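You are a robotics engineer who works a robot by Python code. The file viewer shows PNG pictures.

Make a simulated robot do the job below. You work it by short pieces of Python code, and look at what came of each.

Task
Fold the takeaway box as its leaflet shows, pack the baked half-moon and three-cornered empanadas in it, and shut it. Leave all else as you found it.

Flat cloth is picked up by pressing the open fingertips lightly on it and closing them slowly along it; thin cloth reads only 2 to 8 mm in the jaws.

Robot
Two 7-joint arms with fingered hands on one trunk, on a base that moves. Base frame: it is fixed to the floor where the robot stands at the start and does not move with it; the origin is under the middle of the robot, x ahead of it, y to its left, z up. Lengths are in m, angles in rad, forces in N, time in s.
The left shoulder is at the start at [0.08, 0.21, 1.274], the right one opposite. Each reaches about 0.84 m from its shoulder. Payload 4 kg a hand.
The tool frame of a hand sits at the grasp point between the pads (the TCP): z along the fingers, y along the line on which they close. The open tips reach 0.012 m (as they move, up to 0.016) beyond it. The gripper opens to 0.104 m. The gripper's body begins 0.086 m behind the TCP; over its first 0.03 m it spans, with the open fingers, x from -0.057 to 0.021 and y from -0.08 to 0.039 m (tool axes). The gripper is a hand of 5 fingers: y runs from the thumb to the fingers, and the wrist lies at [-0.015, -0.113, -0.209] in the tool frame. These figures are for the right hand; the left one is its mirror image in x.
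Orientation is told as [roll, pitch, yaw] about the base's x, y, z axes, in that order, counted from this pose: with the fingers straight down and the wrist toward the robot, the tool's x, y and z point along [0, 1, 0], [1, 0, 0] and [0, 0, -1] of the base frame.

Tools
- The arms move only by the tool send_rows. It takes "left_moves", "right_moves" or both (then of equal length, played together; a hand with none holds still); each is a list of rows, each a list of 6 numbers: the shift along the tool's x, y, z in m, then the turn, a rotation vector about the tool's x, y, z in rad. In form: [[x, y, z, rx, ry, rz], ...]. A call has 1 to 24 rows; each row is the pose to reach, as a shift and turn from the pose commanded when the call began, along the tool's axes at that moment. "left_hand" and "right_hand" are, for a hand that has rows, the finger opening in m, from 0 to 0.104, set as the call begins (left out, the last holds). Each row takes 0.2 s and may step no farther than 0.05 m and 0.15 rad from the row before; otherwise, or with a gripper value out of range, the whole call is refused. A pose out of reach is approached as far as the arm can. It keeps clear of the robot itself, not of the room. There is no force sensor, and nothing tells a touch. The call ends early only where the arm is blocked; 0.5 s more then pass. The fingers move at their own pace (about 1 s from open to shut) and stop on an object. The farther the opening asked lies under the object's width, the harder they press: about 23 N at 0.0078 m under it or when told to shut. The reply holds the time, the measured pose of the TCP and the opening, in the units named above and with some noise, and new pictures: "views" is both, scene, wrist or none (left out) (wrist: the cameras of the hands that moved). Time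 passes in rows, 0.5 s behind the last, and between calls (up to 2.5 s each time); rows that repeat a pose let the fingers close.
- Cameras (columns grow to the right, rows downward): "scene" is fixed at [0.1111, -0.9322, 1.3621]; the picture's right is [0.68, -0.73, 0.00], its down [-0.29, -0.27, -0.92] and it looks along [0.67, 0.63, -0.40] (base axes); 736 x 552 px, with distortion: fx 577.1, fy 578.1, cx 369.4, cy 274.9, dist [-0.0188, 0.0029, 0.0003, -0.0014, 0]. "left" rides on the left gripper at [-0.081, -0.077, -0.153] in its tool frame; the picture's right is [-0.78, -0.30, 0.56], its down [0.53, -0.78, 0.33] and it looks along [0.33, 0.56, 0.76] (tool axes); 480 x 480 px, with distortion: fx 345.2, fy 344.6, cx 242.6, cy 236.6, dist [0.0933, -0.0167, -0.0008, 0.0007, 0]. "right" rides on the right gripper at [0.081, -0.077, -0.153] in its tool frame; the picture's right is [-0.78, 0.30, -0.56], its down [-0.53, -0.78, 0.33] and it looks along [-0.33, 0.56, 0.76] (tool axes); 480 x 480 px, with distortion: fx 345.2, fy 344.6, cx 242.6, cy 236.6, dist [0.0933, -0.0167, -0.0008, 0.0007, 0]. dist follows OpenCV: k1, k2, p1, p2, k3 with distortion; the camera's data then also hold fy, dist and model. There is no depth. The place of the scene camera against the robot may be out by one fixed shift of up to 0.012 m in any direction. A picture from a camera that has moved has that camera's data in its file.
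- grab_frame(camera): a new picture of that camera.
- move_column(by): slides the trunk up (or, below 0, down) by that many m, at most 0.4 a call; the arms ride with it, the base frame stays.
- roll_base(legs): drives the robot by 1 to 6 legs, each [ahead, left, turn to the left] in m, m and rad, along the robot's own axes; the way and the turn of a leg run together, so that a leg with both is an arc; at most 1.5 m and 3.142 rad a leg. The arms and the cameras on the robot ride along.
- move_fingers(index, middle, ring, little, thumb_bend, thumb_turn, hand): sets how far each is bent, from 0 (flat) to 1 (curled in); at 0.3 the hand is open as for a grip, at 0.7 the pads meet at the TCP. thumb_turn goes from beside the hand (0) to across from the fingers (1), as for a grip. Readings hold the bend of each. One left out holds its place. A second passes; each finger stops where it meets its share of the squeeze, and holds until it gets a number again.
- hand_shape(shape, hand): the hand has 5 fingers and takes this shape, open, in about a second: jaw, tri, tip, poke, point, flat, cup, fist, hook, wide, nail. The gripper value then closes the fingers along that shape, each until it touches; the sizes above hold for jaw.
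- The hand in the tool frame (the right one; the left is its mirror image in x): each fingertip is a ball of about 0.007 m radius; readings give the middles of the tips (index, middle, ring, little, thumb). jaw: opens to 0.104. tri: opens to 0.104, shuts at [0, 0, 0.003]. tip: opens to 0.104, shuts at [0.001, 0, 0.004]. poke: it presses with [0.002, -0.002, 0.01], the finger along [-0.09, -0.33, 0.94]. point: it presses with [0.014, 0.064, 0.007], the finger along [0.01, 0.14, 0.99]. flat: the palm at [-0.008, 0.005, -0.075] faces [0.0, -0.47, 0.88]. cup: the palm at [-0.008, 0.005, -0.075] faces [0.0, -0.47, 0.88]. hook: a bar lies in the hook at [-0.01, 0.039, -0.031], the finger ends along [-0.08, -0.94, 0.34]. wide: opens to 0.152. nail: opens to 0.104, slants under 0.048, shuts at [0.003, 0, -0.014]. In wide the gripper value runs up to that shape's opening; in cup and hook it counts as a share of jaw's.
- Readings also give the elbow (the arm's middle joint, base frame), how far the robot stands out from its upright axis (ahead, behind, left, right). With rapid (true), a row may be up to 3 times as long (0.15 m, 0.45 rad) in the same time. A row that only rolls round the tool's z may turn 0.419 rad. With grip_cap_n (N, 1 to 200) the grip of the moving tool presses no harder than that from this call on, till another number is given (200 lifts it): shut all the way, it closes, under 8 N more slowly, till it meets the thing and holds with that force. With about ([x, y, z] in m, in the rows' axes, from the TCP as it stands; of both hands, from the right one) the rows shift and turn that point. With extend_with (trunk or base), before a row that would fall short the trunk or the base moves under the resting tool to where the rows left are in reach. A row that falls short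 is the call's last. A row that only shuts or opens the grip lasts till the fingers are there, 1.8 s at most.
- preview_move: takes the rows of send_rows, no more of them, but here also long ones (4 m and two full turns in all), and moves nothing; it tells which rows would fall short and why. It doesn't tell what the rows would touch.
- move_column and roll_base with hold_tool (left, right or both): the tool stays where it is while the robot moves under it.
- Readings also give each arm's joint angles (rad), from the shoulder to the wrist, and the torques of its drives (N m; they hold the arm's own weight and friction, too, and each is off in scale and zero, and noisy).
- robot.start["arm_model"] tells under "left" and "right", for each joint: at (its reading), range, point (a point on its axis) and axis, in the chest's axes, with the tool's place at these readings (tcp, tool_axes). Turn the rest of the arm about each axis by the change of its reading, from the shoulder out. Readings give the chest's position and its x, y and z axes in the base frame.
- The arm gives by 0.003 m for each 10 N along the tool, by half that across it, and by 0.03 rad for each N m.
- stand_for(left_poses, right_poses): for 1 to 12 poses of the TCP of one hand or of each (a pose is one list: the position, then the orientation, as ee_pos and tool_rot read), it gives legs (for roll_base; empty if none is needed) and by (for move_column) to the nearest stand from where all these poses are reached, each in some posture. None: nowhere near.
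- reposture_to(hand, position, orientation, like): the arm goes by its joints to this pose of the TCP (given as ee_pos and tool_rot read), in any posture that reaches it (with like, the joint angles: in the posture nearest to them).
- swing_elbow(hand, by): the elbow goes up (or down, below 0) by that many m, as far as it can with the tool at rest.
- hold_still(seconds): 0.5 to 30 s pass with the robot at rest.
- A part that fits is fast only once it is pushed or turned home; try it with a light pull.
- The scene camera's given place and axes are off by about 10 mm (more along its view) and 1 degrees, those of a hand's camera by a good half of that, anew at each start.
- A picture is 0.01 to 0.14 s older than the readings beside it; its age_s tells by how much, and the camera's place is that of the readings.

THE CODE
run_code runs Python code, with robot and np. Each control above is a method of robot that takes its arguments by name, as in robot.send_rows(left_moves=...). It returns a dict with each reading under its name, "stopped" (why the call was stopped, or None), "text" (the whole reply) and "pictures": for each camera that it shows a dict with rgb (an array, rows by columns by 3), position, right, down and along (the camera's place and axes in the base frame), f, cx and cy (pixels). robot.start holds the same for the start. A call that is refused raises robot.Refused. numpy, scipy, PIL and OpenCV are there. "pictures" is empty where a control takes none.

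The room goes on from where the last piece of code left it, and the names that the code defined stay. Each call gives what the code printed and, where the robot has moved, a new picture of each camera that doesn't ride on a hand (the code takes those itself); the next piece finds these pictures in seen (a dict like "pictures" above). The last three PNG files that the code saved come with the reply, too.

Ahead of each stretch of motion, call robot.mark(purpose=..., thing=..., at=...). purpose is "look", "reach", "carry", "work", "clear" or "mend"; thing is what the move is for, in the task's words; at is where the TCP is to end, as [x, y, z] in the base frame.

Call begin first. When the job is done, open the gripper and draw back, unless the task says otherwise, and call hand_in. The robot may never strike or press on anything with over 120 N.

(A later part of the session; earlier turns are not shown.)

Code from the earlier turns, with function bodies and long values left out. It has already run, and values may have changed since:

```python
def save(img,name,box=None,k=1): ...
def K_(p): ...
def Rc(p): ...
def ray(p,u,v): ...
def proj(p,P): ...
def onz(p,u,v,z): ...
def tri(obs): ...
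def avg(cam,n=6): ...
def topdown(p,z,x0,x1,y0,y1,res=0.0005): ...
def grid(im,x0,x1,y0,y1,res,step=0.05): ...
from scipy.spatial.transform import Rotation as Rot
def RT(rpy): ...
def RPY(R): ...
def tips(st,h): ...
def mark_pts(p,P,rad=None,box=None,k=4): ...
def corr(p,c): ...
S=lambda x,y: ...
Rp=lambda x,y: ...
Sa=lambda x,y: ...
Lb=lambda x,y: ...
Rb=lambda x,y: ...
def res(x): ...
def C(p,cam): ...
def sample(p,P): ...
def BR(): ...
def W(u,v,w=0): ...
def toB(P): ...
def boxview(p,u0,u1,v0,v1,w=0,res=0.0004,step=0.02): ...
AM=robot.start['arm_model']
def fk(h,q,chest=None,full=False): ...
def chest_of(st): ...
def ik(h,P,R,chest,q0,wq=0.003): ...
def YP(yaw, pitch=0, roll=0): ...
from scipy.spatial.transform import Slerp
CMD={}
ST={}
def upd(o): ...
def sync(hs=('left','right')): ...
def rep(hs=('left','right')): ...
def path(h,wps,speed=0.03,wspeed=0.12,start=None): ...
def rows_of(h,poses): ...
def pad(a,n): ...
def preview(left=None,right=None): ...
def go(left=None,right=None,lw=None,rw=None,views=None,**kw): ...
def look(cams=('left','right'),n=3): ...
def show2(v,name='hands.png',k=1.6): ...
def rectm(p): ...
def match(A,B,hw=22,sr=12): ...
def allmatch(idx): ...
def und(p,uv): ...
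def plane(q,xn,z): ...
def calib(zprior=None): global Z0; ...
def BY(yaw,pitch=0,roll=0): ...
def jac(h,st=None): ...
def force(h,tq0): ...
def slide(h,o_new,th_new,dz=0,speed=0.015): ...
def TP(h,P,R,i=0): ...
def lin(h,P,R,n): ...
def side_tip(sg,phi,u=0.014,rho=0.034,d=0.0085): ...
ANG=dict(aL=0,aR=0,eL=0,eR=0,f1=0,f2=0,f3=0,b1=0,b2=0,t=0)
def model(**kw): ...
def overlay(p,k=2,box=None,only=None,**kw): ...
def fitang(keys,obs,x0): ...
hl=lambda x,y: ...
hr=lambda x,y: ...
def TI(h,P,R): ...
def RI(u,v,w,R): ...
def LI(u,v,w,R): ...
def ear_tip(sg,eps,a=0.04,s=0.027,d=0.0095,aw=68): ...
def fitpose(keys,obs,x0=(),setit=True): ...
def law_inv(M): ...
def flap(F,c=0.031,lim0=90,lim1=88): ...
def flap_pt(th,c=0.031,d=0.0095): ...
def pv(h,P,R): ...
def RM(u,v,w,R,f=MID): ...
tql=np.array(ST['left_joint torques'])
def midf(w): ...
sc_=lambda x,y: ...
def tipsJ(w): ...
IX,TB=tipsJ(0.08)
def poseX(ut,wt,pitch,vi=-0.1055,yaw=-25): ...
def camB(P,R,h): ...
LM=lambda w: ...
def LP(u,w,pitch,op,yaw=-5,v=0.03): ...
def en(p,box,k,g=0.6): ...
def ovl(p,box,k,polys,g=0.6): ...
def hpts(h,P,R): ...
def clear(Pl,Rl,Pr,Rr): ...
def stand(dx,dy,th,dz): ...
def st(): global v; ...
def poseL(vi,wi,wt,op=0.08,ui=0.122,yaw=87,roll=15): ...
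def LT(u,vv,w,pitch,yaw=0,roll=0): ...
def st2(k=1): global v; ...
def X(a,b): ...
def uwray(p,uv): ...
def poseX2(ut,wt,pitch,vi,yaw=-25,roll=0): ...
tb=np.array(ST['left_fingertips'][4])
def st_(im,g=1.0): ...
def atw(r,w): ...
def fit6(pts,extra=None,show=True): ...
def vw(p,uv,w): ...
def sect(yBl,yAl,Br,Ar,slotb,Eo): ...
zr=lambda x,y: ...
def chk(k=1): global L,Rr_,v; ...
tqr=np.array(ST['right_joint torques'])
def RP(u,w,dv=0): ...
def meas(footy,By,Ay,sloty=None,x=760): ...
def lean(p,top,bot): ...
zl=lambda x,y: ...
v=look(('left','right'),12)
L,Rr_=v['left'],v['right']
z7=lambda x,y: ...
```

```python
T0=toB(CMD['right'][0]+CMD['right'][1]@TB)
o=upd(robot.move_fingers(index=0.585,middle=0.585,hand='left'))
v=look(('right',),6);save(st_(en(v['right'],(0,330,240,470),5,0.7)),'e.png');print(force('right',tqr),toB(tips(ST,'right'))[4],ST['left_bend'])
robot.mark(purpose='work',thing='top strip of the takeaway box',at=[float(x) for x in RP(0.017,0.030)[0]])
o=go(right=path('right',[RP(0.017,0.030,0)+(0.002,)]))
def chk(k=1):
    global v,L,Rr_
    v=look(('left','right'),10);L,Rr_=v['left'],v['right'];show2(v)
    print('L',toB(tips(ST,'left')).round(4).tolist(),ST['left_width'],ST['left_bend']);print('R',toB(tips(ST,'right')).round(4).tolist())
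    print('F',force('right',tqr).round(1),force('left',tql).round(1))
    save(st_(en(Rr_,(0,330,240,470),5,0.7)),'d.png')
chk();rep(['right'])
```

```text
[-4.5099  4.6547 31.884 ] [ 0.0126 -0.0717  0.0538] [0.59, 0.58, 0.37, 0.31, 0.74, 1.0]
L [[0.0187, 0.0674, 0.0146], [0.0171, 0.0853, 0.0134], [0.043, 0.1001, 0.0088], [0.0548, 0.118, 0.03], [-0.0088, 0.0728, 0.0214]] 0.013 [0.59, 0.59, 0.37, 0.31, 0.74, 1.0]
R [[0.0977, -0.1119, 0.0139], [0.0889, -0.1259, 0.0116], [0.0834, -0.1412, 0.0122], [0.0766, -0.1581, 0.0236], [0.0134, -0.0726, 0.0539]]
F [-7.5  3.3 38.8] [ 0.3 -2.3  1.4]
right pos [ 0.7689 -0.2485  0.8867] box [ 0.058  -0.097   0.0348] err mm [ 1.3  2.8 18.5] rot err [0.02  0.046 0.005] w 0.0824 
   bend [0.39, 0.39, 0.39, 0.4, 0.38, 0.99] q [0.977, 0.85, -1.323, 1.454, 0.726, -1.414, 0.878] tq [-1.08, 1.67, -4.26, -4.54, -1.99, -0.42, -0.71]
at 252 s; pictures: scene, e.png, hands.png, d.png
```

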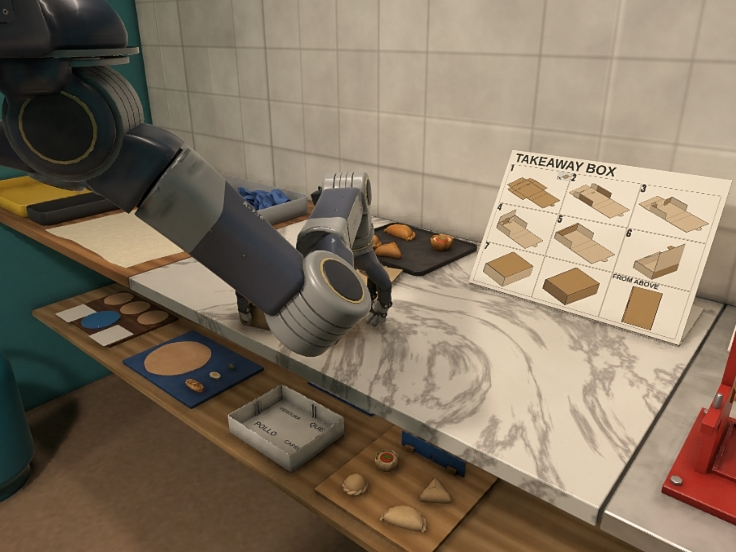

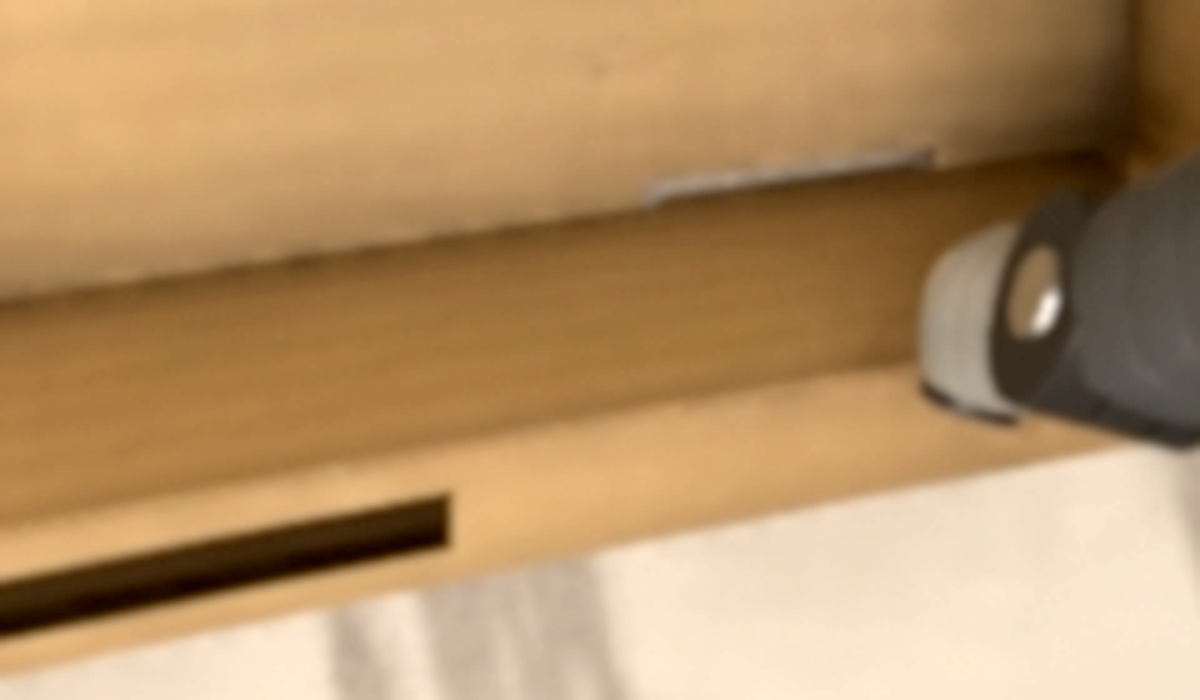

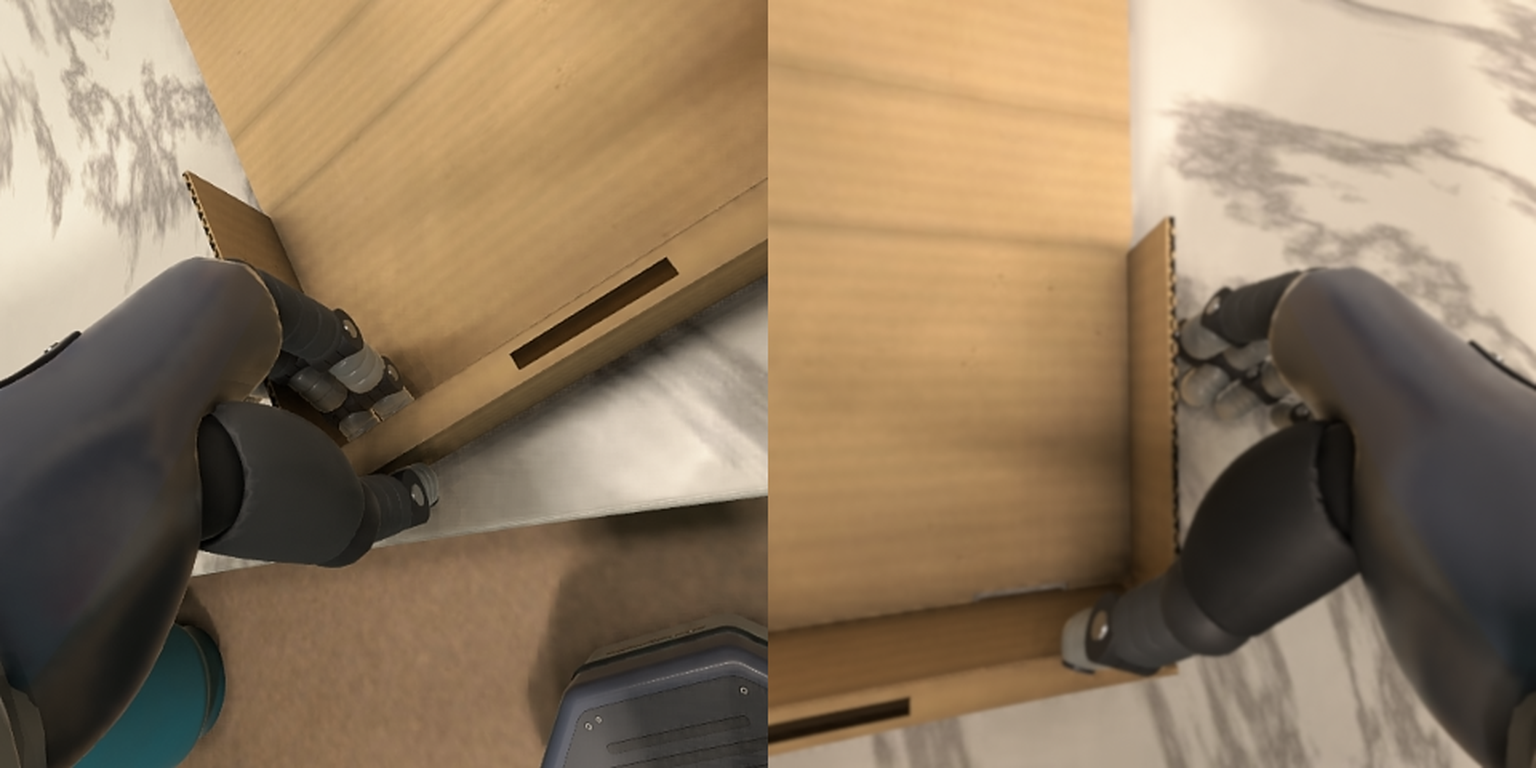

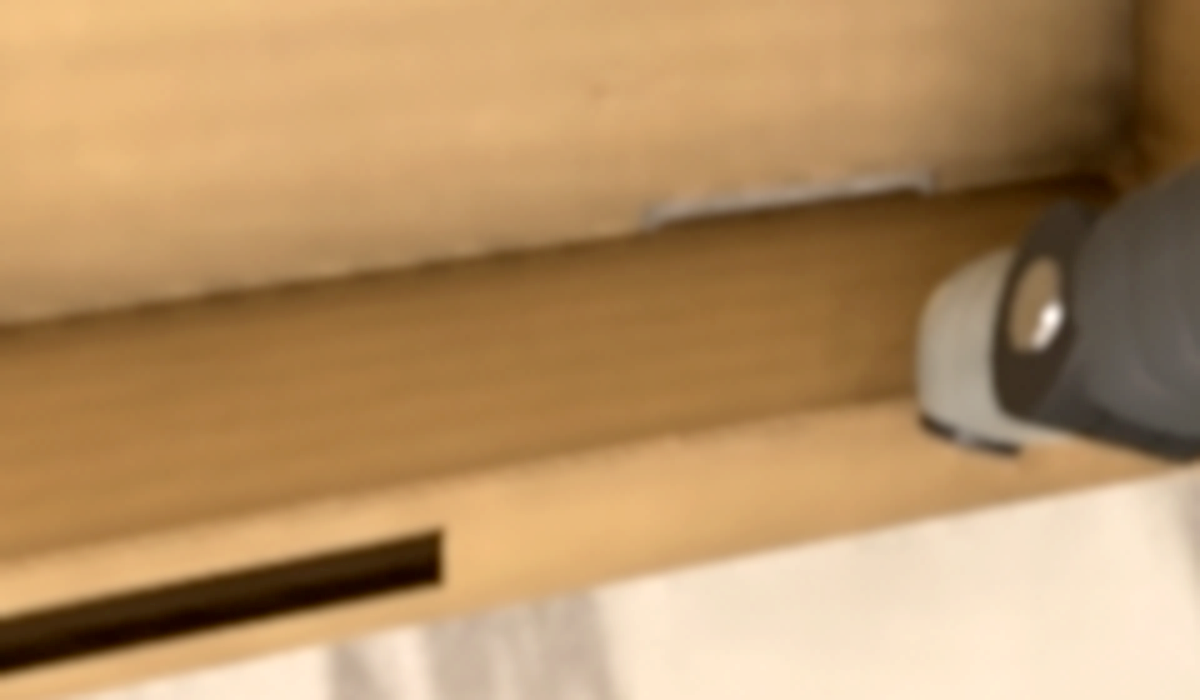

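```python
robot.mark(purpose='clear',thing='top strip of the takeaway box',at=[float(x) for x in RP(0.011,0.068)[0]])
o=go(right=path('right',[RP(0.012,0.050,0.001)+(0.006,),RP(0.011,0.068,0.001)+(0.007,)]))
chk();rep(['right'])
save(st_(en(Rr_,(0,300,240,440),5,0.7)),'d.png')
```

```text
L [[0.0195, 0.0678, 0.0158], [0.0179, 0.0857, 0.0147], [0.0438, 0.1005, 0.0099], [0.0556, 0.1185, 0.0311], [-0.0077, 0.0709, 0.0219]] 0.0128 [0.59, 0.6, 0.37, 0.31, 0.74, 1.0]
R [[0.0887, -0.1134, 0.038], [0.08, -0.1275, 0.0358], [0.0745, -0.1428, 0.0367], [0.0672, -0.1593, 0.0484], [0.0087, -0.0765, 0.0684]]
F [-2.2  2.6  1.3] [-1.4 -0.5  3.5]
right pos [ 0.7598 -0.2525  0.9085] box [ 0.0481 -0.0979  0.0566] err mm [-1.8 -0.2  2.3] rot err [ 0.001 -0.007  0.006] w 0.078 
   bend [0.39, 0.39, 0.39, 0.4, 0.4, 0.99] q [1.038, 0.85, -1.349, 1.592, 0.681, -1.459, 0.923] tq [-0.16, 10.26, 4.18, 3.87, -0.22, 0.63, -0.03]
at 254 s; pictures: scene, hands.png, d.png
```

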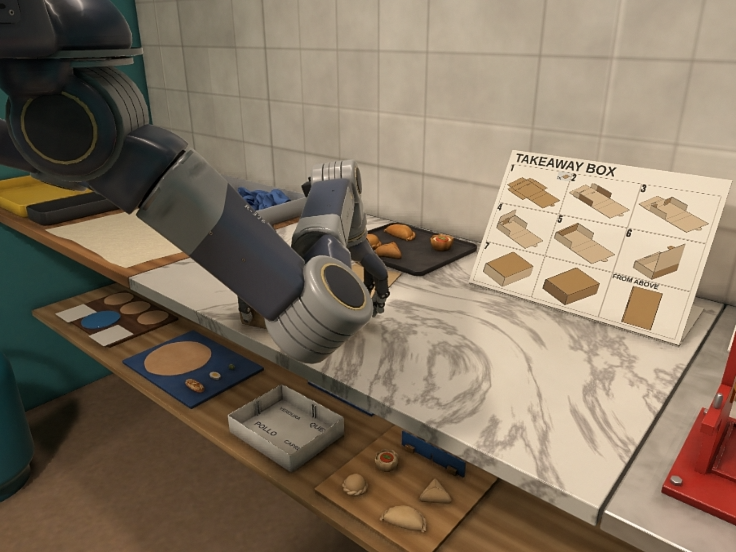

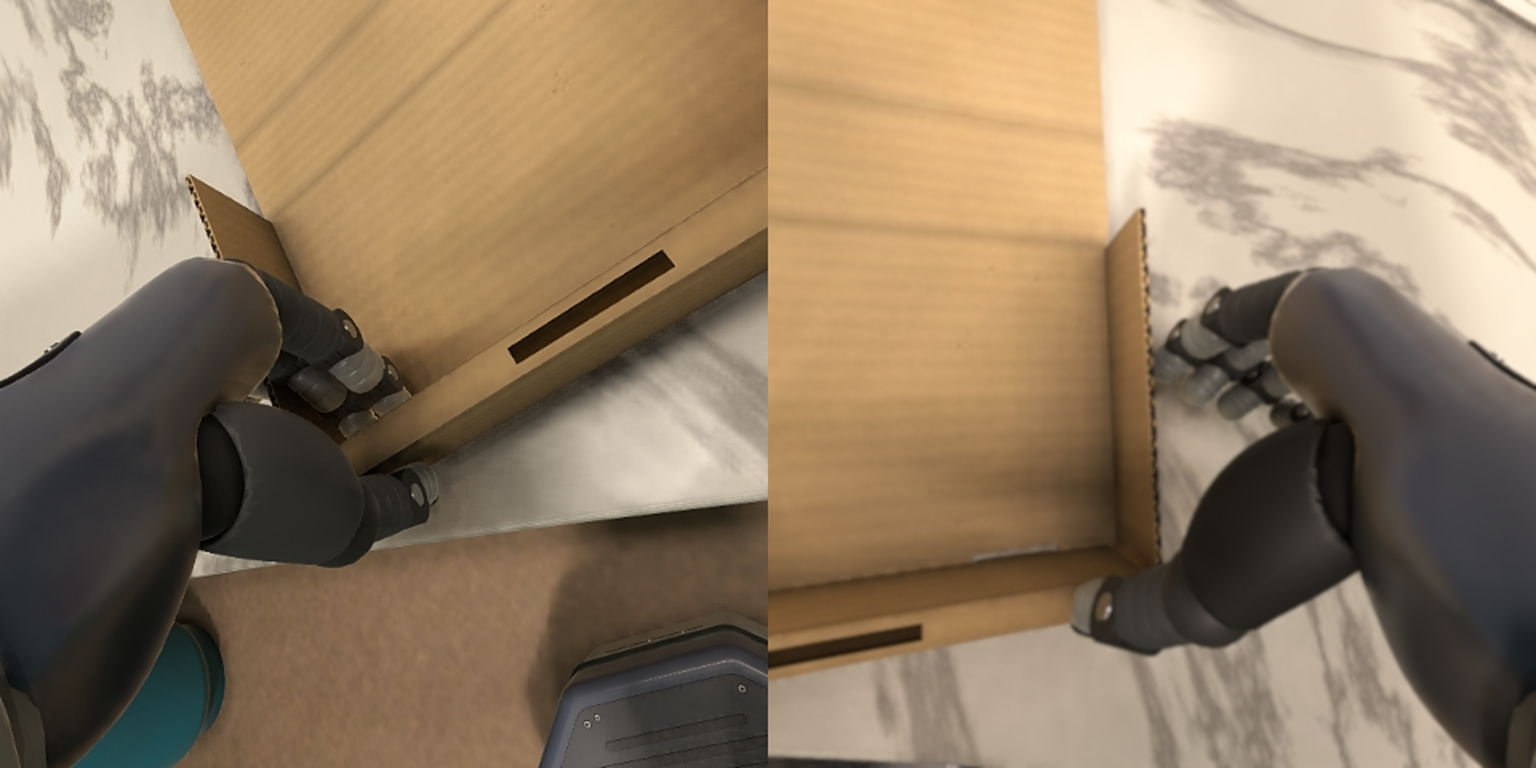

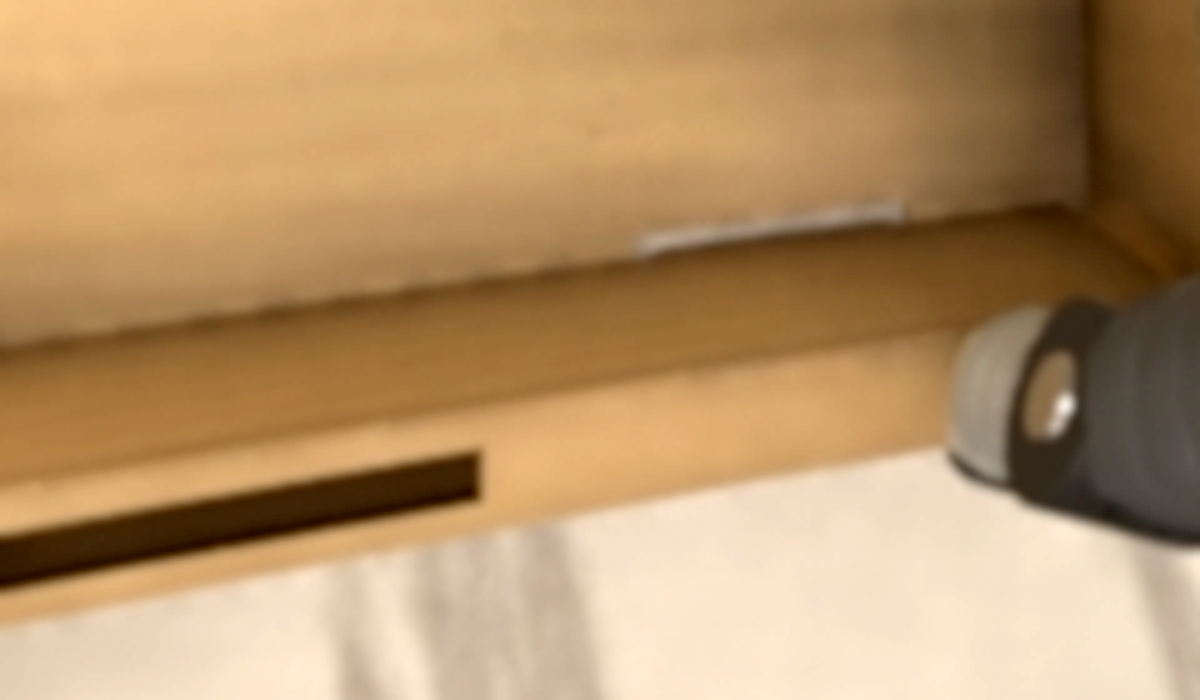

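```python
print(AM['right'] if isinstance(AM,dict) else AM)
fitpose(['aL','aR'],[(L,'wallL',2,hl(189,175)),(L,'base',3,hl(272,222)),(Rr_,'base',2,hr(1105,250)),(Rr_,'wallR',2,hr(1142,209))],[ANG['aL'],ANG['aR']])
print(TB,IX,tb)
```

```text
{'at': [0.07784, 0.12043, 0.29304, 2.45393, 0.20455, -1.95215, -0.2412], 'range': [[-1.8675, 1.8675], [-1.15192, 2.16421], [-2.56563, 2.56563], [0.03491, 2.56563], [-2.86234, 2.86234], [-2.00713, 2.00713], [-3.00197, 3.00197]], 'point': [[0.0775, -0.2097, 0.0703], [0.0776, -0.2097, 0.0003], [0.0886, -0.2106, -0.089], [0.0956, -0.2053, -0.2998], [0.1271, -0.221, -0.2083], [0.2277, -0.2663, -0.0367], [0.27, -0.2664, -0.0925]], 'axis': [[0.0019, -0.0002, -1.0], [-0.0777, -0.997, 0.0001], [0.1217, -0.0096, -0.9925], [-0.3602, -0.9322, -0.0352], [0.4931, -0.2223, 0.8411], [-0.1919, -0.9708, -0.1441], [0.6041, -0.0011, -0.7969]], 'slides': [False, False, False, False, False, False, False], 'tcp': [0.3418, -0.2515, -0.2456], 'tool_axes': [[0.0016, 1.0, -0.0002], [1.0, -0.0016, 0.0028], [0.0028, -0.0002, -1.0]]}
o [ 0.6867 -0.1766  0.8519] th 18.94 {'aL': np.float64(87.7), 'aR': np.float64(86.9)} [ 0.2  0.2  0.9 -0.7 -1.  -0.5 -0.1  0.4]
[ 0.     -0.0468  0.0025] [0.006  0.0468 0.004 ] [-0.0002 -0.0281  0.0039]
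at 254 s; pictures: none, as the robot has not moved
```

```python
MID=np.array([-0.011,0.047,0.004])
def RYb(g): return Rot.from_rotvec(BR()[:,1]*np.radians(-g)).as_matrix()
def RH(u,vv,w,g,p=58,yaw=-90,pt=MID):
    R=RYb(g)@BY(yaw,p);return W(u,vv,w)-R@pt,R
def arc(lam,r,off=0.009): # finger middle behind the panel at angle lam
    a=np.radians(lam);return 0.1435+r*np.cos(a)+off*np.sin(a),r*np.sin(a)-off*np.cos(a)
ch=chest_of(ST);q=np.array(ST['right_joint angles'])
for nm,ps in [('beside',RH(0.22,-0.118,0.022,15)),('under',RH(0.22,-0.08,0.022,15))]+[(l,RH(arc(l,r)[0],-0.08,arc(l,r)[1],g,p)) for l,r,g,p in((35,0.09,25,60),(55,0.105,42,68),(75,0.12,62,78),(95,0.13,85,88))]:
    q,e=ik('right',*ps,ch,q);_,_,pts=fk('right',q,ch,True)
    print(nm,round(e,4),q.round(2),'elbow',pts[3][0].round(2),'wrist',toB(pts[5][0]).round(3),'d',np.linalg.norm(pts[5][0]-pts[1][0]).round(3),'clear',clear(W(0.045,0.03,0.018),BY(0,5),*ps))
q=np.array(ST['left_joint angles'])
for nm,ps in [('pinch',(W(0.005,0.03,0.03),BY(0,-10))),('tilt',(W(0.0,0.03,0.03),BY(0,-24))),('pin',(W(0.045,0.03,0.015),BY(0,5))),('tab',(W(0.12,0.01,0.22),BY(0,0)))]:
    q,e=ik('left',*ps,ch,q);_,_,pts=fk('left',q,ch,True)
    print(nm,round(e,4),q.round(2),'elbow',pts[3][0].round(2),'wrist',pts[5][0].round(3),'d',np.linalg.norm(pts[5][0]-pts[1][0]).round(3))
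```

```text
beside 0.0001 [ 0.47  1.14 -0.86  0.43  1.19 -1.29  1.23] elbow [ 0.6  -0.38  1.14] wrist [ 0.152 -0.214  0.262] d 0.577 clear (np.float64(0.159), 4, 5)
under 0.0 [ 0.46  1.09 -0.88  0.56  1.17 -1.28  1.35] elbow [ 0.6  -0.38  1.13] wrist [ 0.152 -0.176  0.262] d 0.566 clear (np.float64(0.131), 4, 5)
35 0.0 [ 0.6   0.98 -0.87  0.82  1.14 -1.21  1.34] elbow [ 0.57 -0.41  1.1 ] wrist [ 0.115 -0.184  0.265] d 0.534 clear (np.float64(0.124), 0, 3)
55 0.0 [ 0.77  0.8  -0.79  1.05  1.26 -1.13  1.07] elbow [ 0.52 -0.43  1.06] wrist [ 0.055 -0.218  0.248] d 0.498 clear (np.float64(0.105), 0, 3)
75 0.0 [ 0.87  0.63 -0.65  1.1   1.52 -1.18  0.55] elbow [ 0.47 -0.42  1.02] wrist [ 0.004 -0.255  0.205] d 0.491 clear (np.float64(0.085), 0, 5)
95 0.0 [ 0.88  0.56 -0.51  0.94  1.8  -1.41 -0.05] elbow [ 0.46 -0.41  1.01] wrist [-0.026 -0.287  0.141] d 0.517 clear (np.float64(0.06), 0, 5)
pinch 0.0 [-0.28  1.12 -1.76  1.28  0.36 -1.48  1.88] elbow [0.5  0.11 1.15] wrist [ 0.537 -0.18   1.068] d 0.457
tilt 0.0 [-0.36  1.07 -1.88  1.27  0.15 -1.6   2.06] elbow [0.5  0.08 1.14] wrist [ 0.493 -0.195  1.027] d 0.46
pin 0.0 [-0.25  1.13 -1.59  1.05  0.61 -1.28  1.55] elbow [0.5  0.12 1.15] wrist [ 0.625 -0.15   1.085] d 0.499
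tab 0.0 [-0.29  1.5  -1.4   0.96  0.79 -1.48  1.29] elbow [0.53 0.1  1.25] wrist [ 0.685 -0.151  1.281] d 0.513
at 254 s; pictures: none, as the robot has not moved
```

```python
T0=toB(CMD['right'][0]+CMD['right'][1]@TB);print(T0)
robot.mark(purpose='work',thing='takeaway box',at=[float(x) for x in RP(0.009,0.050)[0]])
o=go(right=path('right',[RP(0.009,0.050,0.002)+(0.008,)]))
Pl,Rl=CMD['left'];up=(Pl+BR()@np.array([0.003,0,0.058]),Rl)
robot.mark(purpose='clear',thing='front wall of the takeaway box',at=[float(x) for x in up[0]])
o=upd(robot.move_fingers(index=0.5,middle=0.5,thumb_bend=0.55,hand='left'))
print(toB(tips(ST,'left')).round(4).tolist())
o=go(left=path('left',[up+(0.014,)]))
chk();rep()
save(st_(en(Rr_,(0,300,240,440),5,0.7)),'d.png')
```

```text
[ 0.0075 -0.0732  0.068 ]
[[0.0296, 0.0691, 0.0153], [0.0291, 0.0863, 0.0119], [0.0415, 0.1031, 0.0113], [0.0543, 0.1194, 0.0328], [-0.0373, 0.0761, 0.0291]]
L [[0.0316, 0.0696, 0.0722], [0.0252, 0.0889, 0.0677], [0.0449, 0.1026, 0.0666], [0.0563, 0.1199, 0.0895], [-0.0309, 0.0764, 0.0852]] 0.0484 [0.5, 0.51, 0.37, 0.31, 0.47, 1.0]
R [[0.0867, -0.1058, 0.0224], [0.078, -0.1198, 0.0201], [0.0724, -0.1351, 0.0208], [0.0652, -0.1516, 0.0324], [0.0076, -0.0676, 0.0553]]
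F [-5.5  3.5 10.7] [-1.1 -1.   3. ]
left pos [ 0.6615 -0.1055  0.9339] box [-0.0008  0.0754  0.082 ] err mm [ 0.2 -1.7  1.6] rot err [-0.004 -0.    -0.001] w 0.0484 
   bend [0.5, 0.51, 0.37, 0.31, 0.47, 1.0] q [-0.047, 1.21, -1.571, 1.433, 0.756, -1.522, 1.592] tq [-0.59, 12.44, 4.7, 1.29, -0.63, 0.04, -0.01]
right pos [ 0.7599 -0.2469  0.8934] box [ 0.0464 -0.0902  0.0415] err mm [-2.4  3.   5.2] rot err [0.01  0.004 0.007] w 0.0771 
   bend [0.39, 0.39, 0.39, 0.4, 0.42, 0.98] q [1.028, 0.824, -1.358, 1.552, 0.668, -1.426, 0.913] tq [-0.17, 8.67, 2.67, 1.93, -1.19, 0.5, -0.14]
at 257 s; pictures: scene, hands.png, d.png
```

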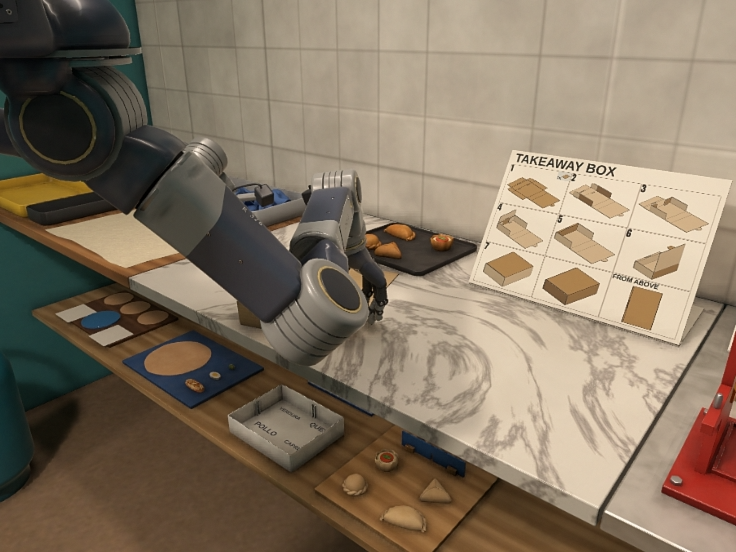

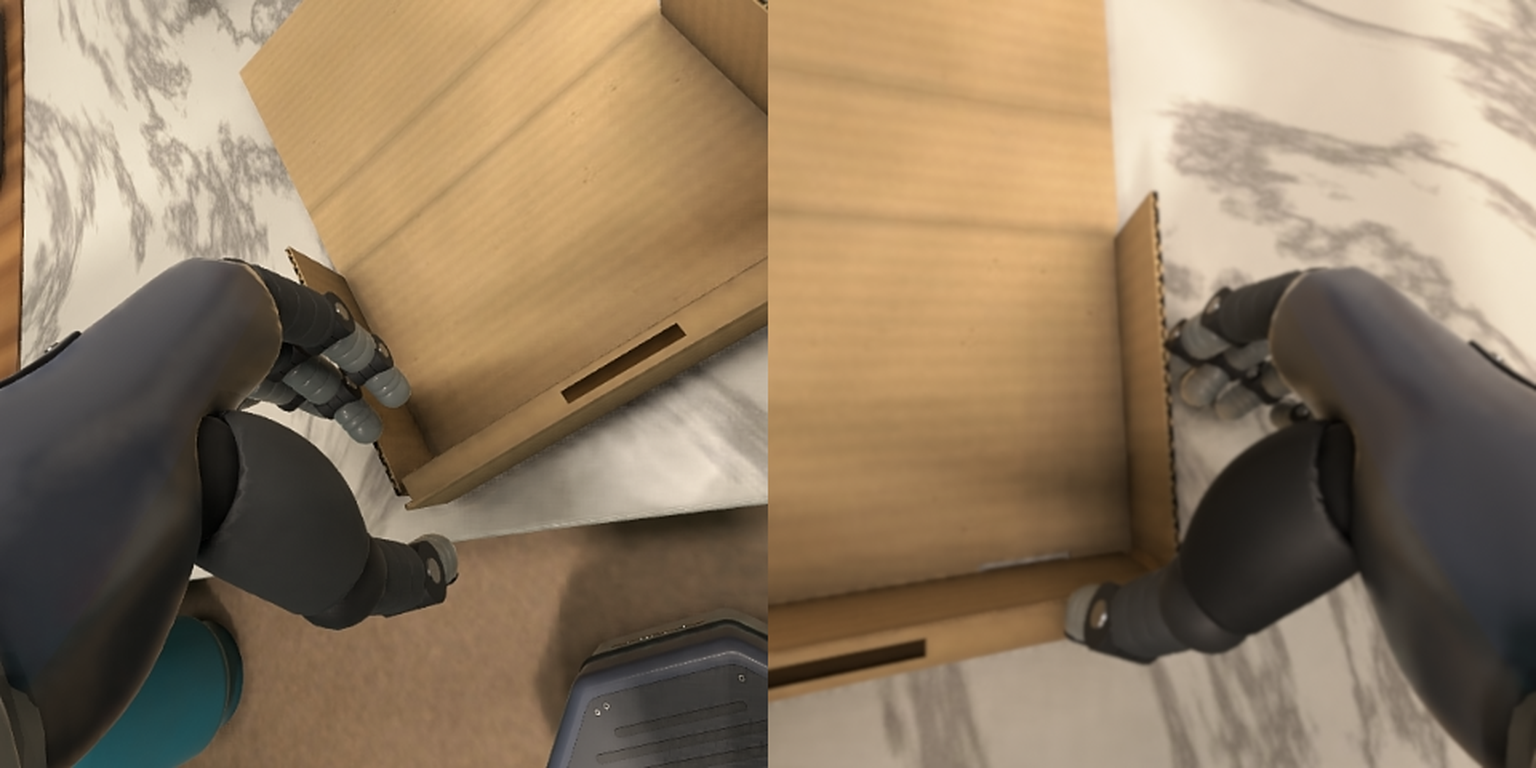

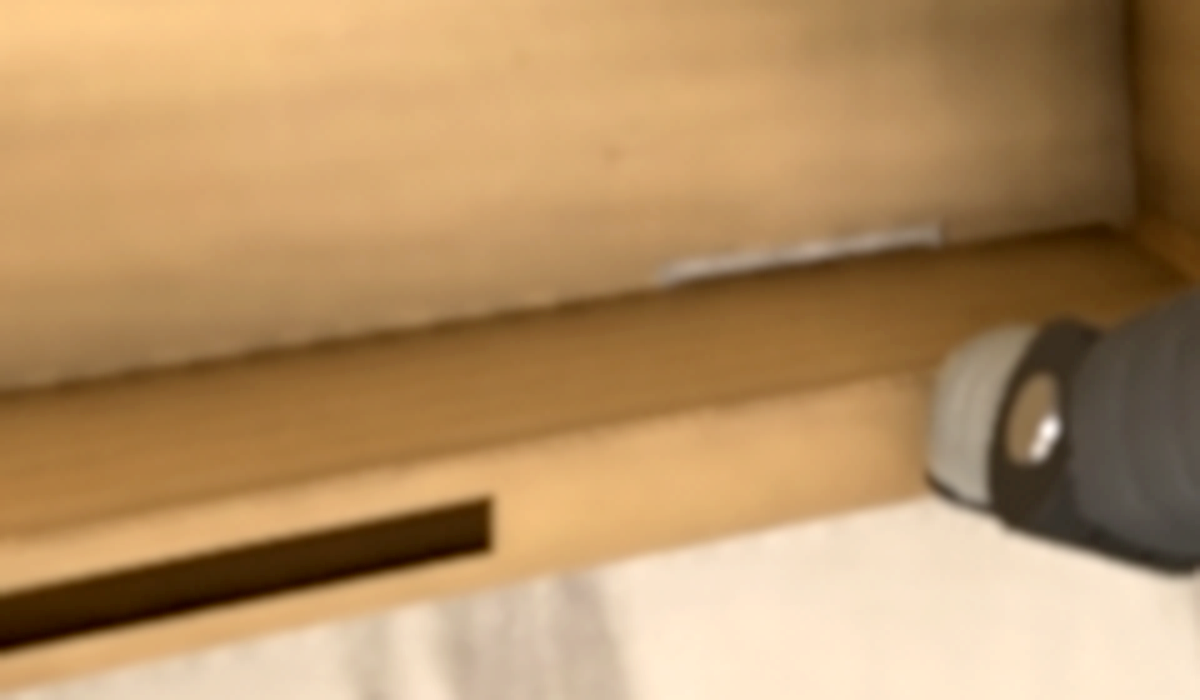

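```python
fitpose(['aL','aR'],[(L,'wallL',2,hl(290,247)),(L,'base',3,hl(344,274)),(Rr_,'base',2,hr(1116,241)),(Rr_,'wallR',2,hr(1154,191))],[ANG['aL'],ANG['aR']])
Pr,Rr0=CMD['right']
FTW=np.array([[0.0064,0.0461,0.0044],[-0.0111,0.0468,0.0039],[-0.0267,0.049,-0.0001],[-0.0428,0.0466,-0.0141],[-0.0008,-0.0477,0.0032]])
bes=RH(0.218,-0.122,0.024,17,58,-98)
Rm=Slerp([0,1],Rot.from_matrix([Rr0,bes[1]]))(0.55).as_matrix()
pr=path('right',[(Pr+BR()@np.array([0.002,-0.005,0.028]),Rr0,0.014),(W(0.17,-0.145,0.062)-Rm@MID,Rm),bes])
Pl,Rl=CMD['left']
pl=path('left',[(W(0.002,0.033,0.078),BY(0,-4),0.008),(W(0.003,0.03,0.031),BY(0,-10),0.01)])
n=max(len(pr),len(pl)+3);pl=[CMD['left']]*3+pl;pr=pad(pr,n);pl=pad(pl,n)
for a,b in zip(pl,pr):
    t=toB(b[0]+FTW@b[1].T);print(clear(*a,*b)[0],'idx',t[0].round(3),'ring',t[2].round(3),'thumb',t[4].round(3),'L',toB(a[0]).round(3))
preview(pl,pr)
```

```text
o [ 0.6842 -0.1769  0.8519] th 19.96 {'aL': np.float64(91.6), 'aR': np.float64(90.9)} [-0.8 -0.9 -1.7  2.2  2.1 -1.6 -0.1  1.2]
0.044 idx [ 0.088 -0.114  0.033] ring [ 0.073 -0.144  0.032] thumb [ 0.009 -0.075  0.065] L [0.003 0.077 0.08 ]
0.051 idx [ 0.09  -0.116  0.045] ring [ 0.075 -0.146  0.044] thumb [ 0.011 -0.077  0.077] L [0.003 0.077 0.08 ]
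0.068 idx [ 0.097 -0.12   0.052] ring [ 0.079 -0.148  0.049] thumb [ 0.021 -0.076  0.088] L [0.003 0.077 0.08 ]
0.085 idx [ 0.113 -0.125  0.059] ring [ 0.093 -0.151  0.054] thumb [ 0.042 -0.077  0.099] L [0.003 0.066 0.08 ]
0.107 idx [ 0.134 -0.13   0.064] ring [ 0.112 -0.154  0.058] thumb [ 0.069 -0.079  0.109] L [0.003 0.056 0.08 ]
0.131 idx [ 0.157 -0.135  0.067] ring [ 0.132 -0.156  0.06 ] thumb [ 0.097 -0.081  0.117] L [0.002 0.047 0.08 ]
0.152 idx [ 0.177 -0.137  0.068] ring [ 0.15  -0.156  0.06 ] thumb [ 0.123 -0.083  0.123] L [0.002 0.04  0.079]
0.16 idx [ 0.191 -0.138  0.066] ring [ 0.163 -0.153  0.057] thumb [ 0.143 -0.082  0.125] L [0.002 0.035 0.079]
0.169 idx [ 0.203 -0.137  0.061] ring [ 0.173 -0.148  0.051] thumb [ 0.162 -0.081  0.125] L [0.002 0.033 0.078]
0.178 idx [ 0.215 -0.134  0.053] ring [ 0.184 -0.142  0.043] thumb [ 0.179 -0.08   0.121] L [0.002 0.032 0.074]
0.186 idx [ 0.225 -0.129  0.043] ring [ 0.194 -0.134  0.032] thumb [ 0.196 -0.077  0.115] L [0.003 0.031 0.067]
0.192 idx [ 0.234 -0.124  0.03 ] ring [ 0.202 -0.124  0.02 ] thumb [ 0.211 -0.074  0.106] L [0.003 0.031 0.056]
0.194 idx [ 0.234 -0.124  0.03 ] ring [ 0.202 -0.124  0.02 ] thumb [ 0.211 -0.074  0.106] L [0.003 0.03  0.044]
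0.196 idx [ 0.234 -0.124  0.03 ] ring [ 0.202 -0.124  0.02 ] thumb [ 0.211 -0.074  0.106] L [0.003 0.03  0.031]
left 14 every row is in reach
left fingertips at the last pose, as now bent (base frame): [[0.709, -0.143, 0.885], [0.699, -0.127, 0.88], [0.712, -0.108, 0.886], [0.71, -0.091, 0.912], [0.648, -0.157, 0.875]]
right 14 every row is in reach
right fingertips at the last pose, as now bent (base frame): [[0.946, -0.212, 0.883], [0.93, -0.215, 0.878], [0.915, -0.222, 0.874], [0.901, -0.237, 0.877], [0.908, -0.173, 0.96]]
at 257 s; pictures: scene
```

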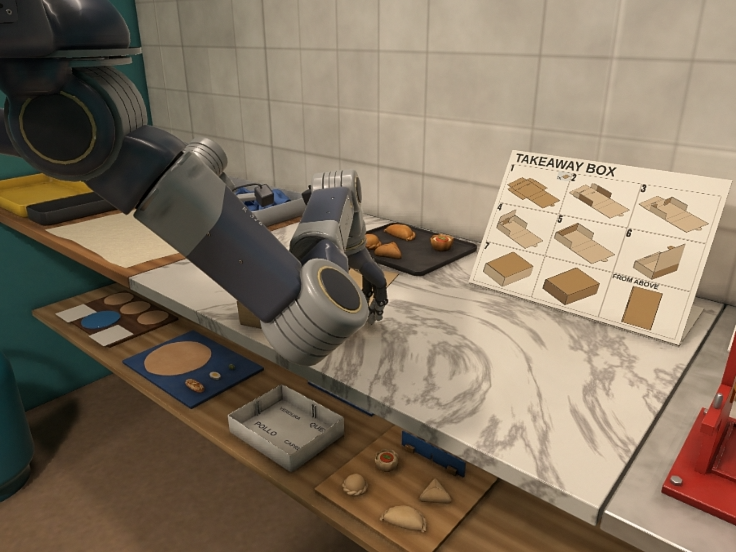

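```python
robot.mark(purpose='reach',thing='front wall and lid of the takeaway box',at=[float(x) for x in pl[-1][0]])
o=go(left=pl,right=pr,lw=0.045)
v=look(('left','right'),8);L,Rr_=v['left'],v['right'];show2(v);rep()
print('L',toB(tips(ST,'left')).round(4).tolist());print('R',toB(tips(ST,'right')).round(4).tolist())
save(np.hstack([overlay(L,1.6),overlay(Rr_,1.6)]),'c.png')
```

```text
left pos [ 0.6767 -0.1508  0.8833] box [0.0019 0.0271 0.0314] err mm [-0.1 -3.1  0.4] rot err [-0.002 -0.001  0.   ] w 0.0445 
   bend [0.53, 0.53, 0.53, 0.52, 0.54, 1.0] q [-0.297, 1.127, -1.77, 1.293, 0.375, -1.508, 1.915] tq [-0.63, 12.21, 4.24, 1.51, -0.96, -0.29, -0.01]
right pos [ 0.9235 -0.1983  0.9215] box [ 0.2177 -0.1018  0.0696] err mm [-1.4 -0.   1.4] rot err [-0.001 -0.002  0.006] w 0.079 
   bend [0.39, 0.39, 0.39, 0.4, 0.4, 0.99] q [0.562, 1.038, -0.819, 0.654, 1.117, -1.271, 1.4] tq [-0.3, 15.48, 2.95, 5.31, 0.44, 0.3, -0.03]
L [[0.0314, 0.0209, 0.0319], [0.0314, 0.0379, 0.0321], [0.0313, 0.055, 0.0363], [0.0313, 0.0705, 0.0485], [-0.0271, 0.0273, 0.0234]]
R [[0.2325, -0.1237, 0.0306], [0.2167, -0.1216, 0.0256], [0.2012, -0.124, 0.0211], [0.1819, -0.1324, 0.0251], [0.2099, -0.0744, 0.1088]]
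at 261 s; pictures: scene, hands.png, c.png
```

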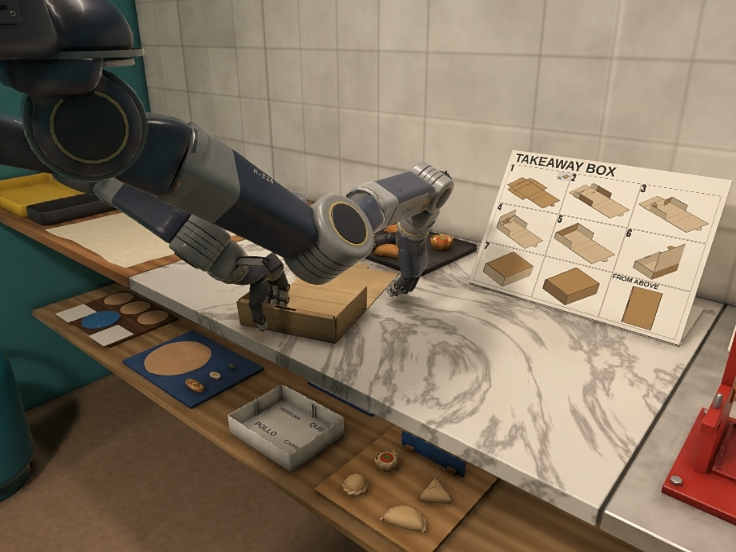

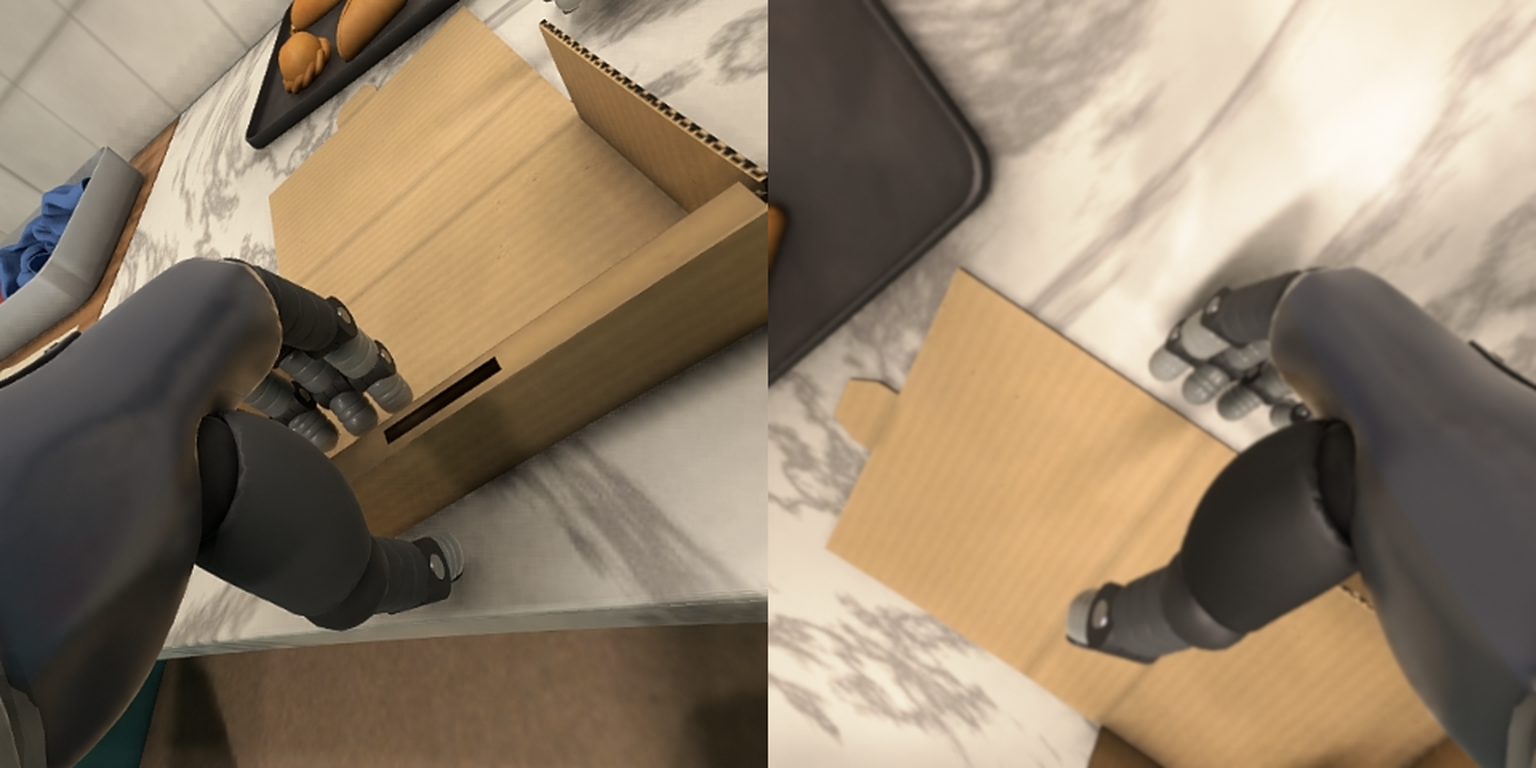

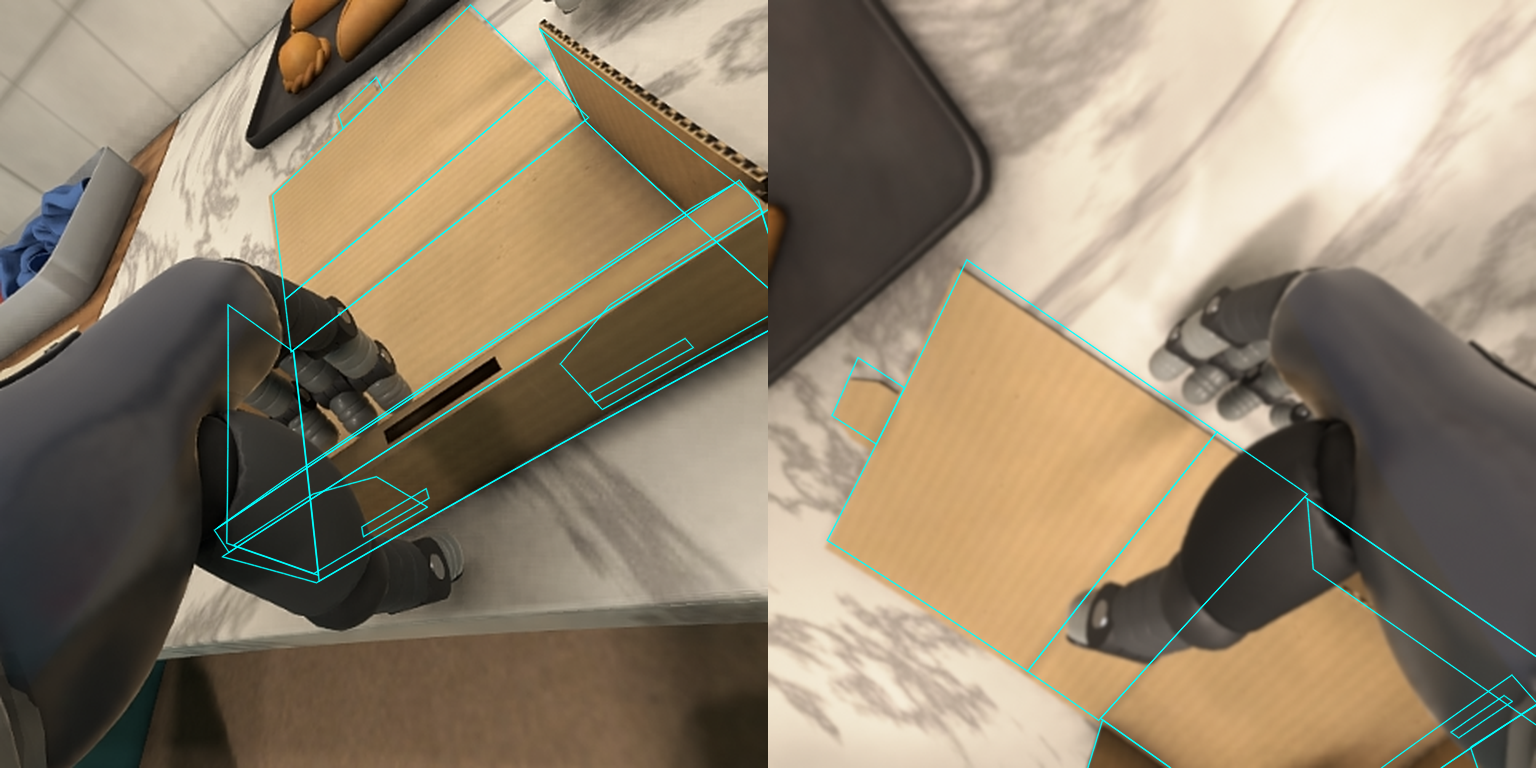

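```python
fitpose([],[(L,'lid',3,hl(270,196)),(L,'lid',2,hl(461,7)),(Rr_,'lid',2,hr(960,267)),(Rr_,'lid',3,hr(825,547)),(L,'base',2,hl(581,119))])
Pl,Rl=CMD['left'];print(toB(Pl))
robot.mark(purpose='reach',thing='front wall of the takeaway box',at=[float(x) for x in Pl])
Lg=(Pl,Rl)
o=go(left=[Lg],lw=0.0)
print(ST['left_width'],toB(tips(ST,'left')).round(4).tolist())
def tilt(ph,ps=None,du=0):
    ps=ps or Lg;R=RYb(ph);pv=W(-0.001,0,-0.002);return pv+R@(ps[0]-pv)+BR()[:,0]*du,R@ps[1]
robot.mark(purpose='work',thing='takeaway box',at=[float(x) for x in tilt(13)[0]])
o=go(left=[tilt(a) for a in (2,5,8,11,13)])
v=look(('left','right'),6);L,Rr_=v['left'],v['right'];show2(v);rep()
```

```text
o [ 0.6851 -0.1782  0.8519] th 20.95 {} [-0.8  2.   1.9  1.1 -0.8 -1.5  0.8 -0.6 -0.4  0.7]
[0.0031 0.0314 0.031 ]
0.0056 [[0.0126, 0.0228, 0.0288], [0.0115, 0.0399, 0.0304], [0.0093, 0.0569, 0.0312], [0.0078, 0.0728, 0.0441], [-0.0096, 0.0284, 0.027]]
left pos [ 0.6677 -0.1529  0.8834] box [-0.0072  0.0298  0.0315] err mm [-2.  -2.5  0.4] rot err [-0.002  0.004 -0.004] w 0.0037 
   bend [0.67, 0.7, 0.7, 0.71, 0.67, 1.0] q [-0.386, 1.098, -1.883, 1.288, 0.206, -1.635, 2.077] tq [-0.12, 12.51, 3.63, 1.72, -0.96, -0.67, 0.02]
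right pos [ 0.9235 -0.1984  0.9214] box [ 0.2155 -0.1041  0.0695] err mm [-1.4 -0.1  1.3] rot err [ 0.001 -0.001  0.006] w 0.079 
   bend [0.39, 0.39, 0.39, 0.4, 0.4, 0.99] q [0.562, 1.038, -0.819, 0.654, 1.117, -1.271, 1.4] tq [-0.41, 16.03, 3.03, 5.11, 0.52, 0.44, -0.07]
at 265 s; pictures: scene, hands.png
```

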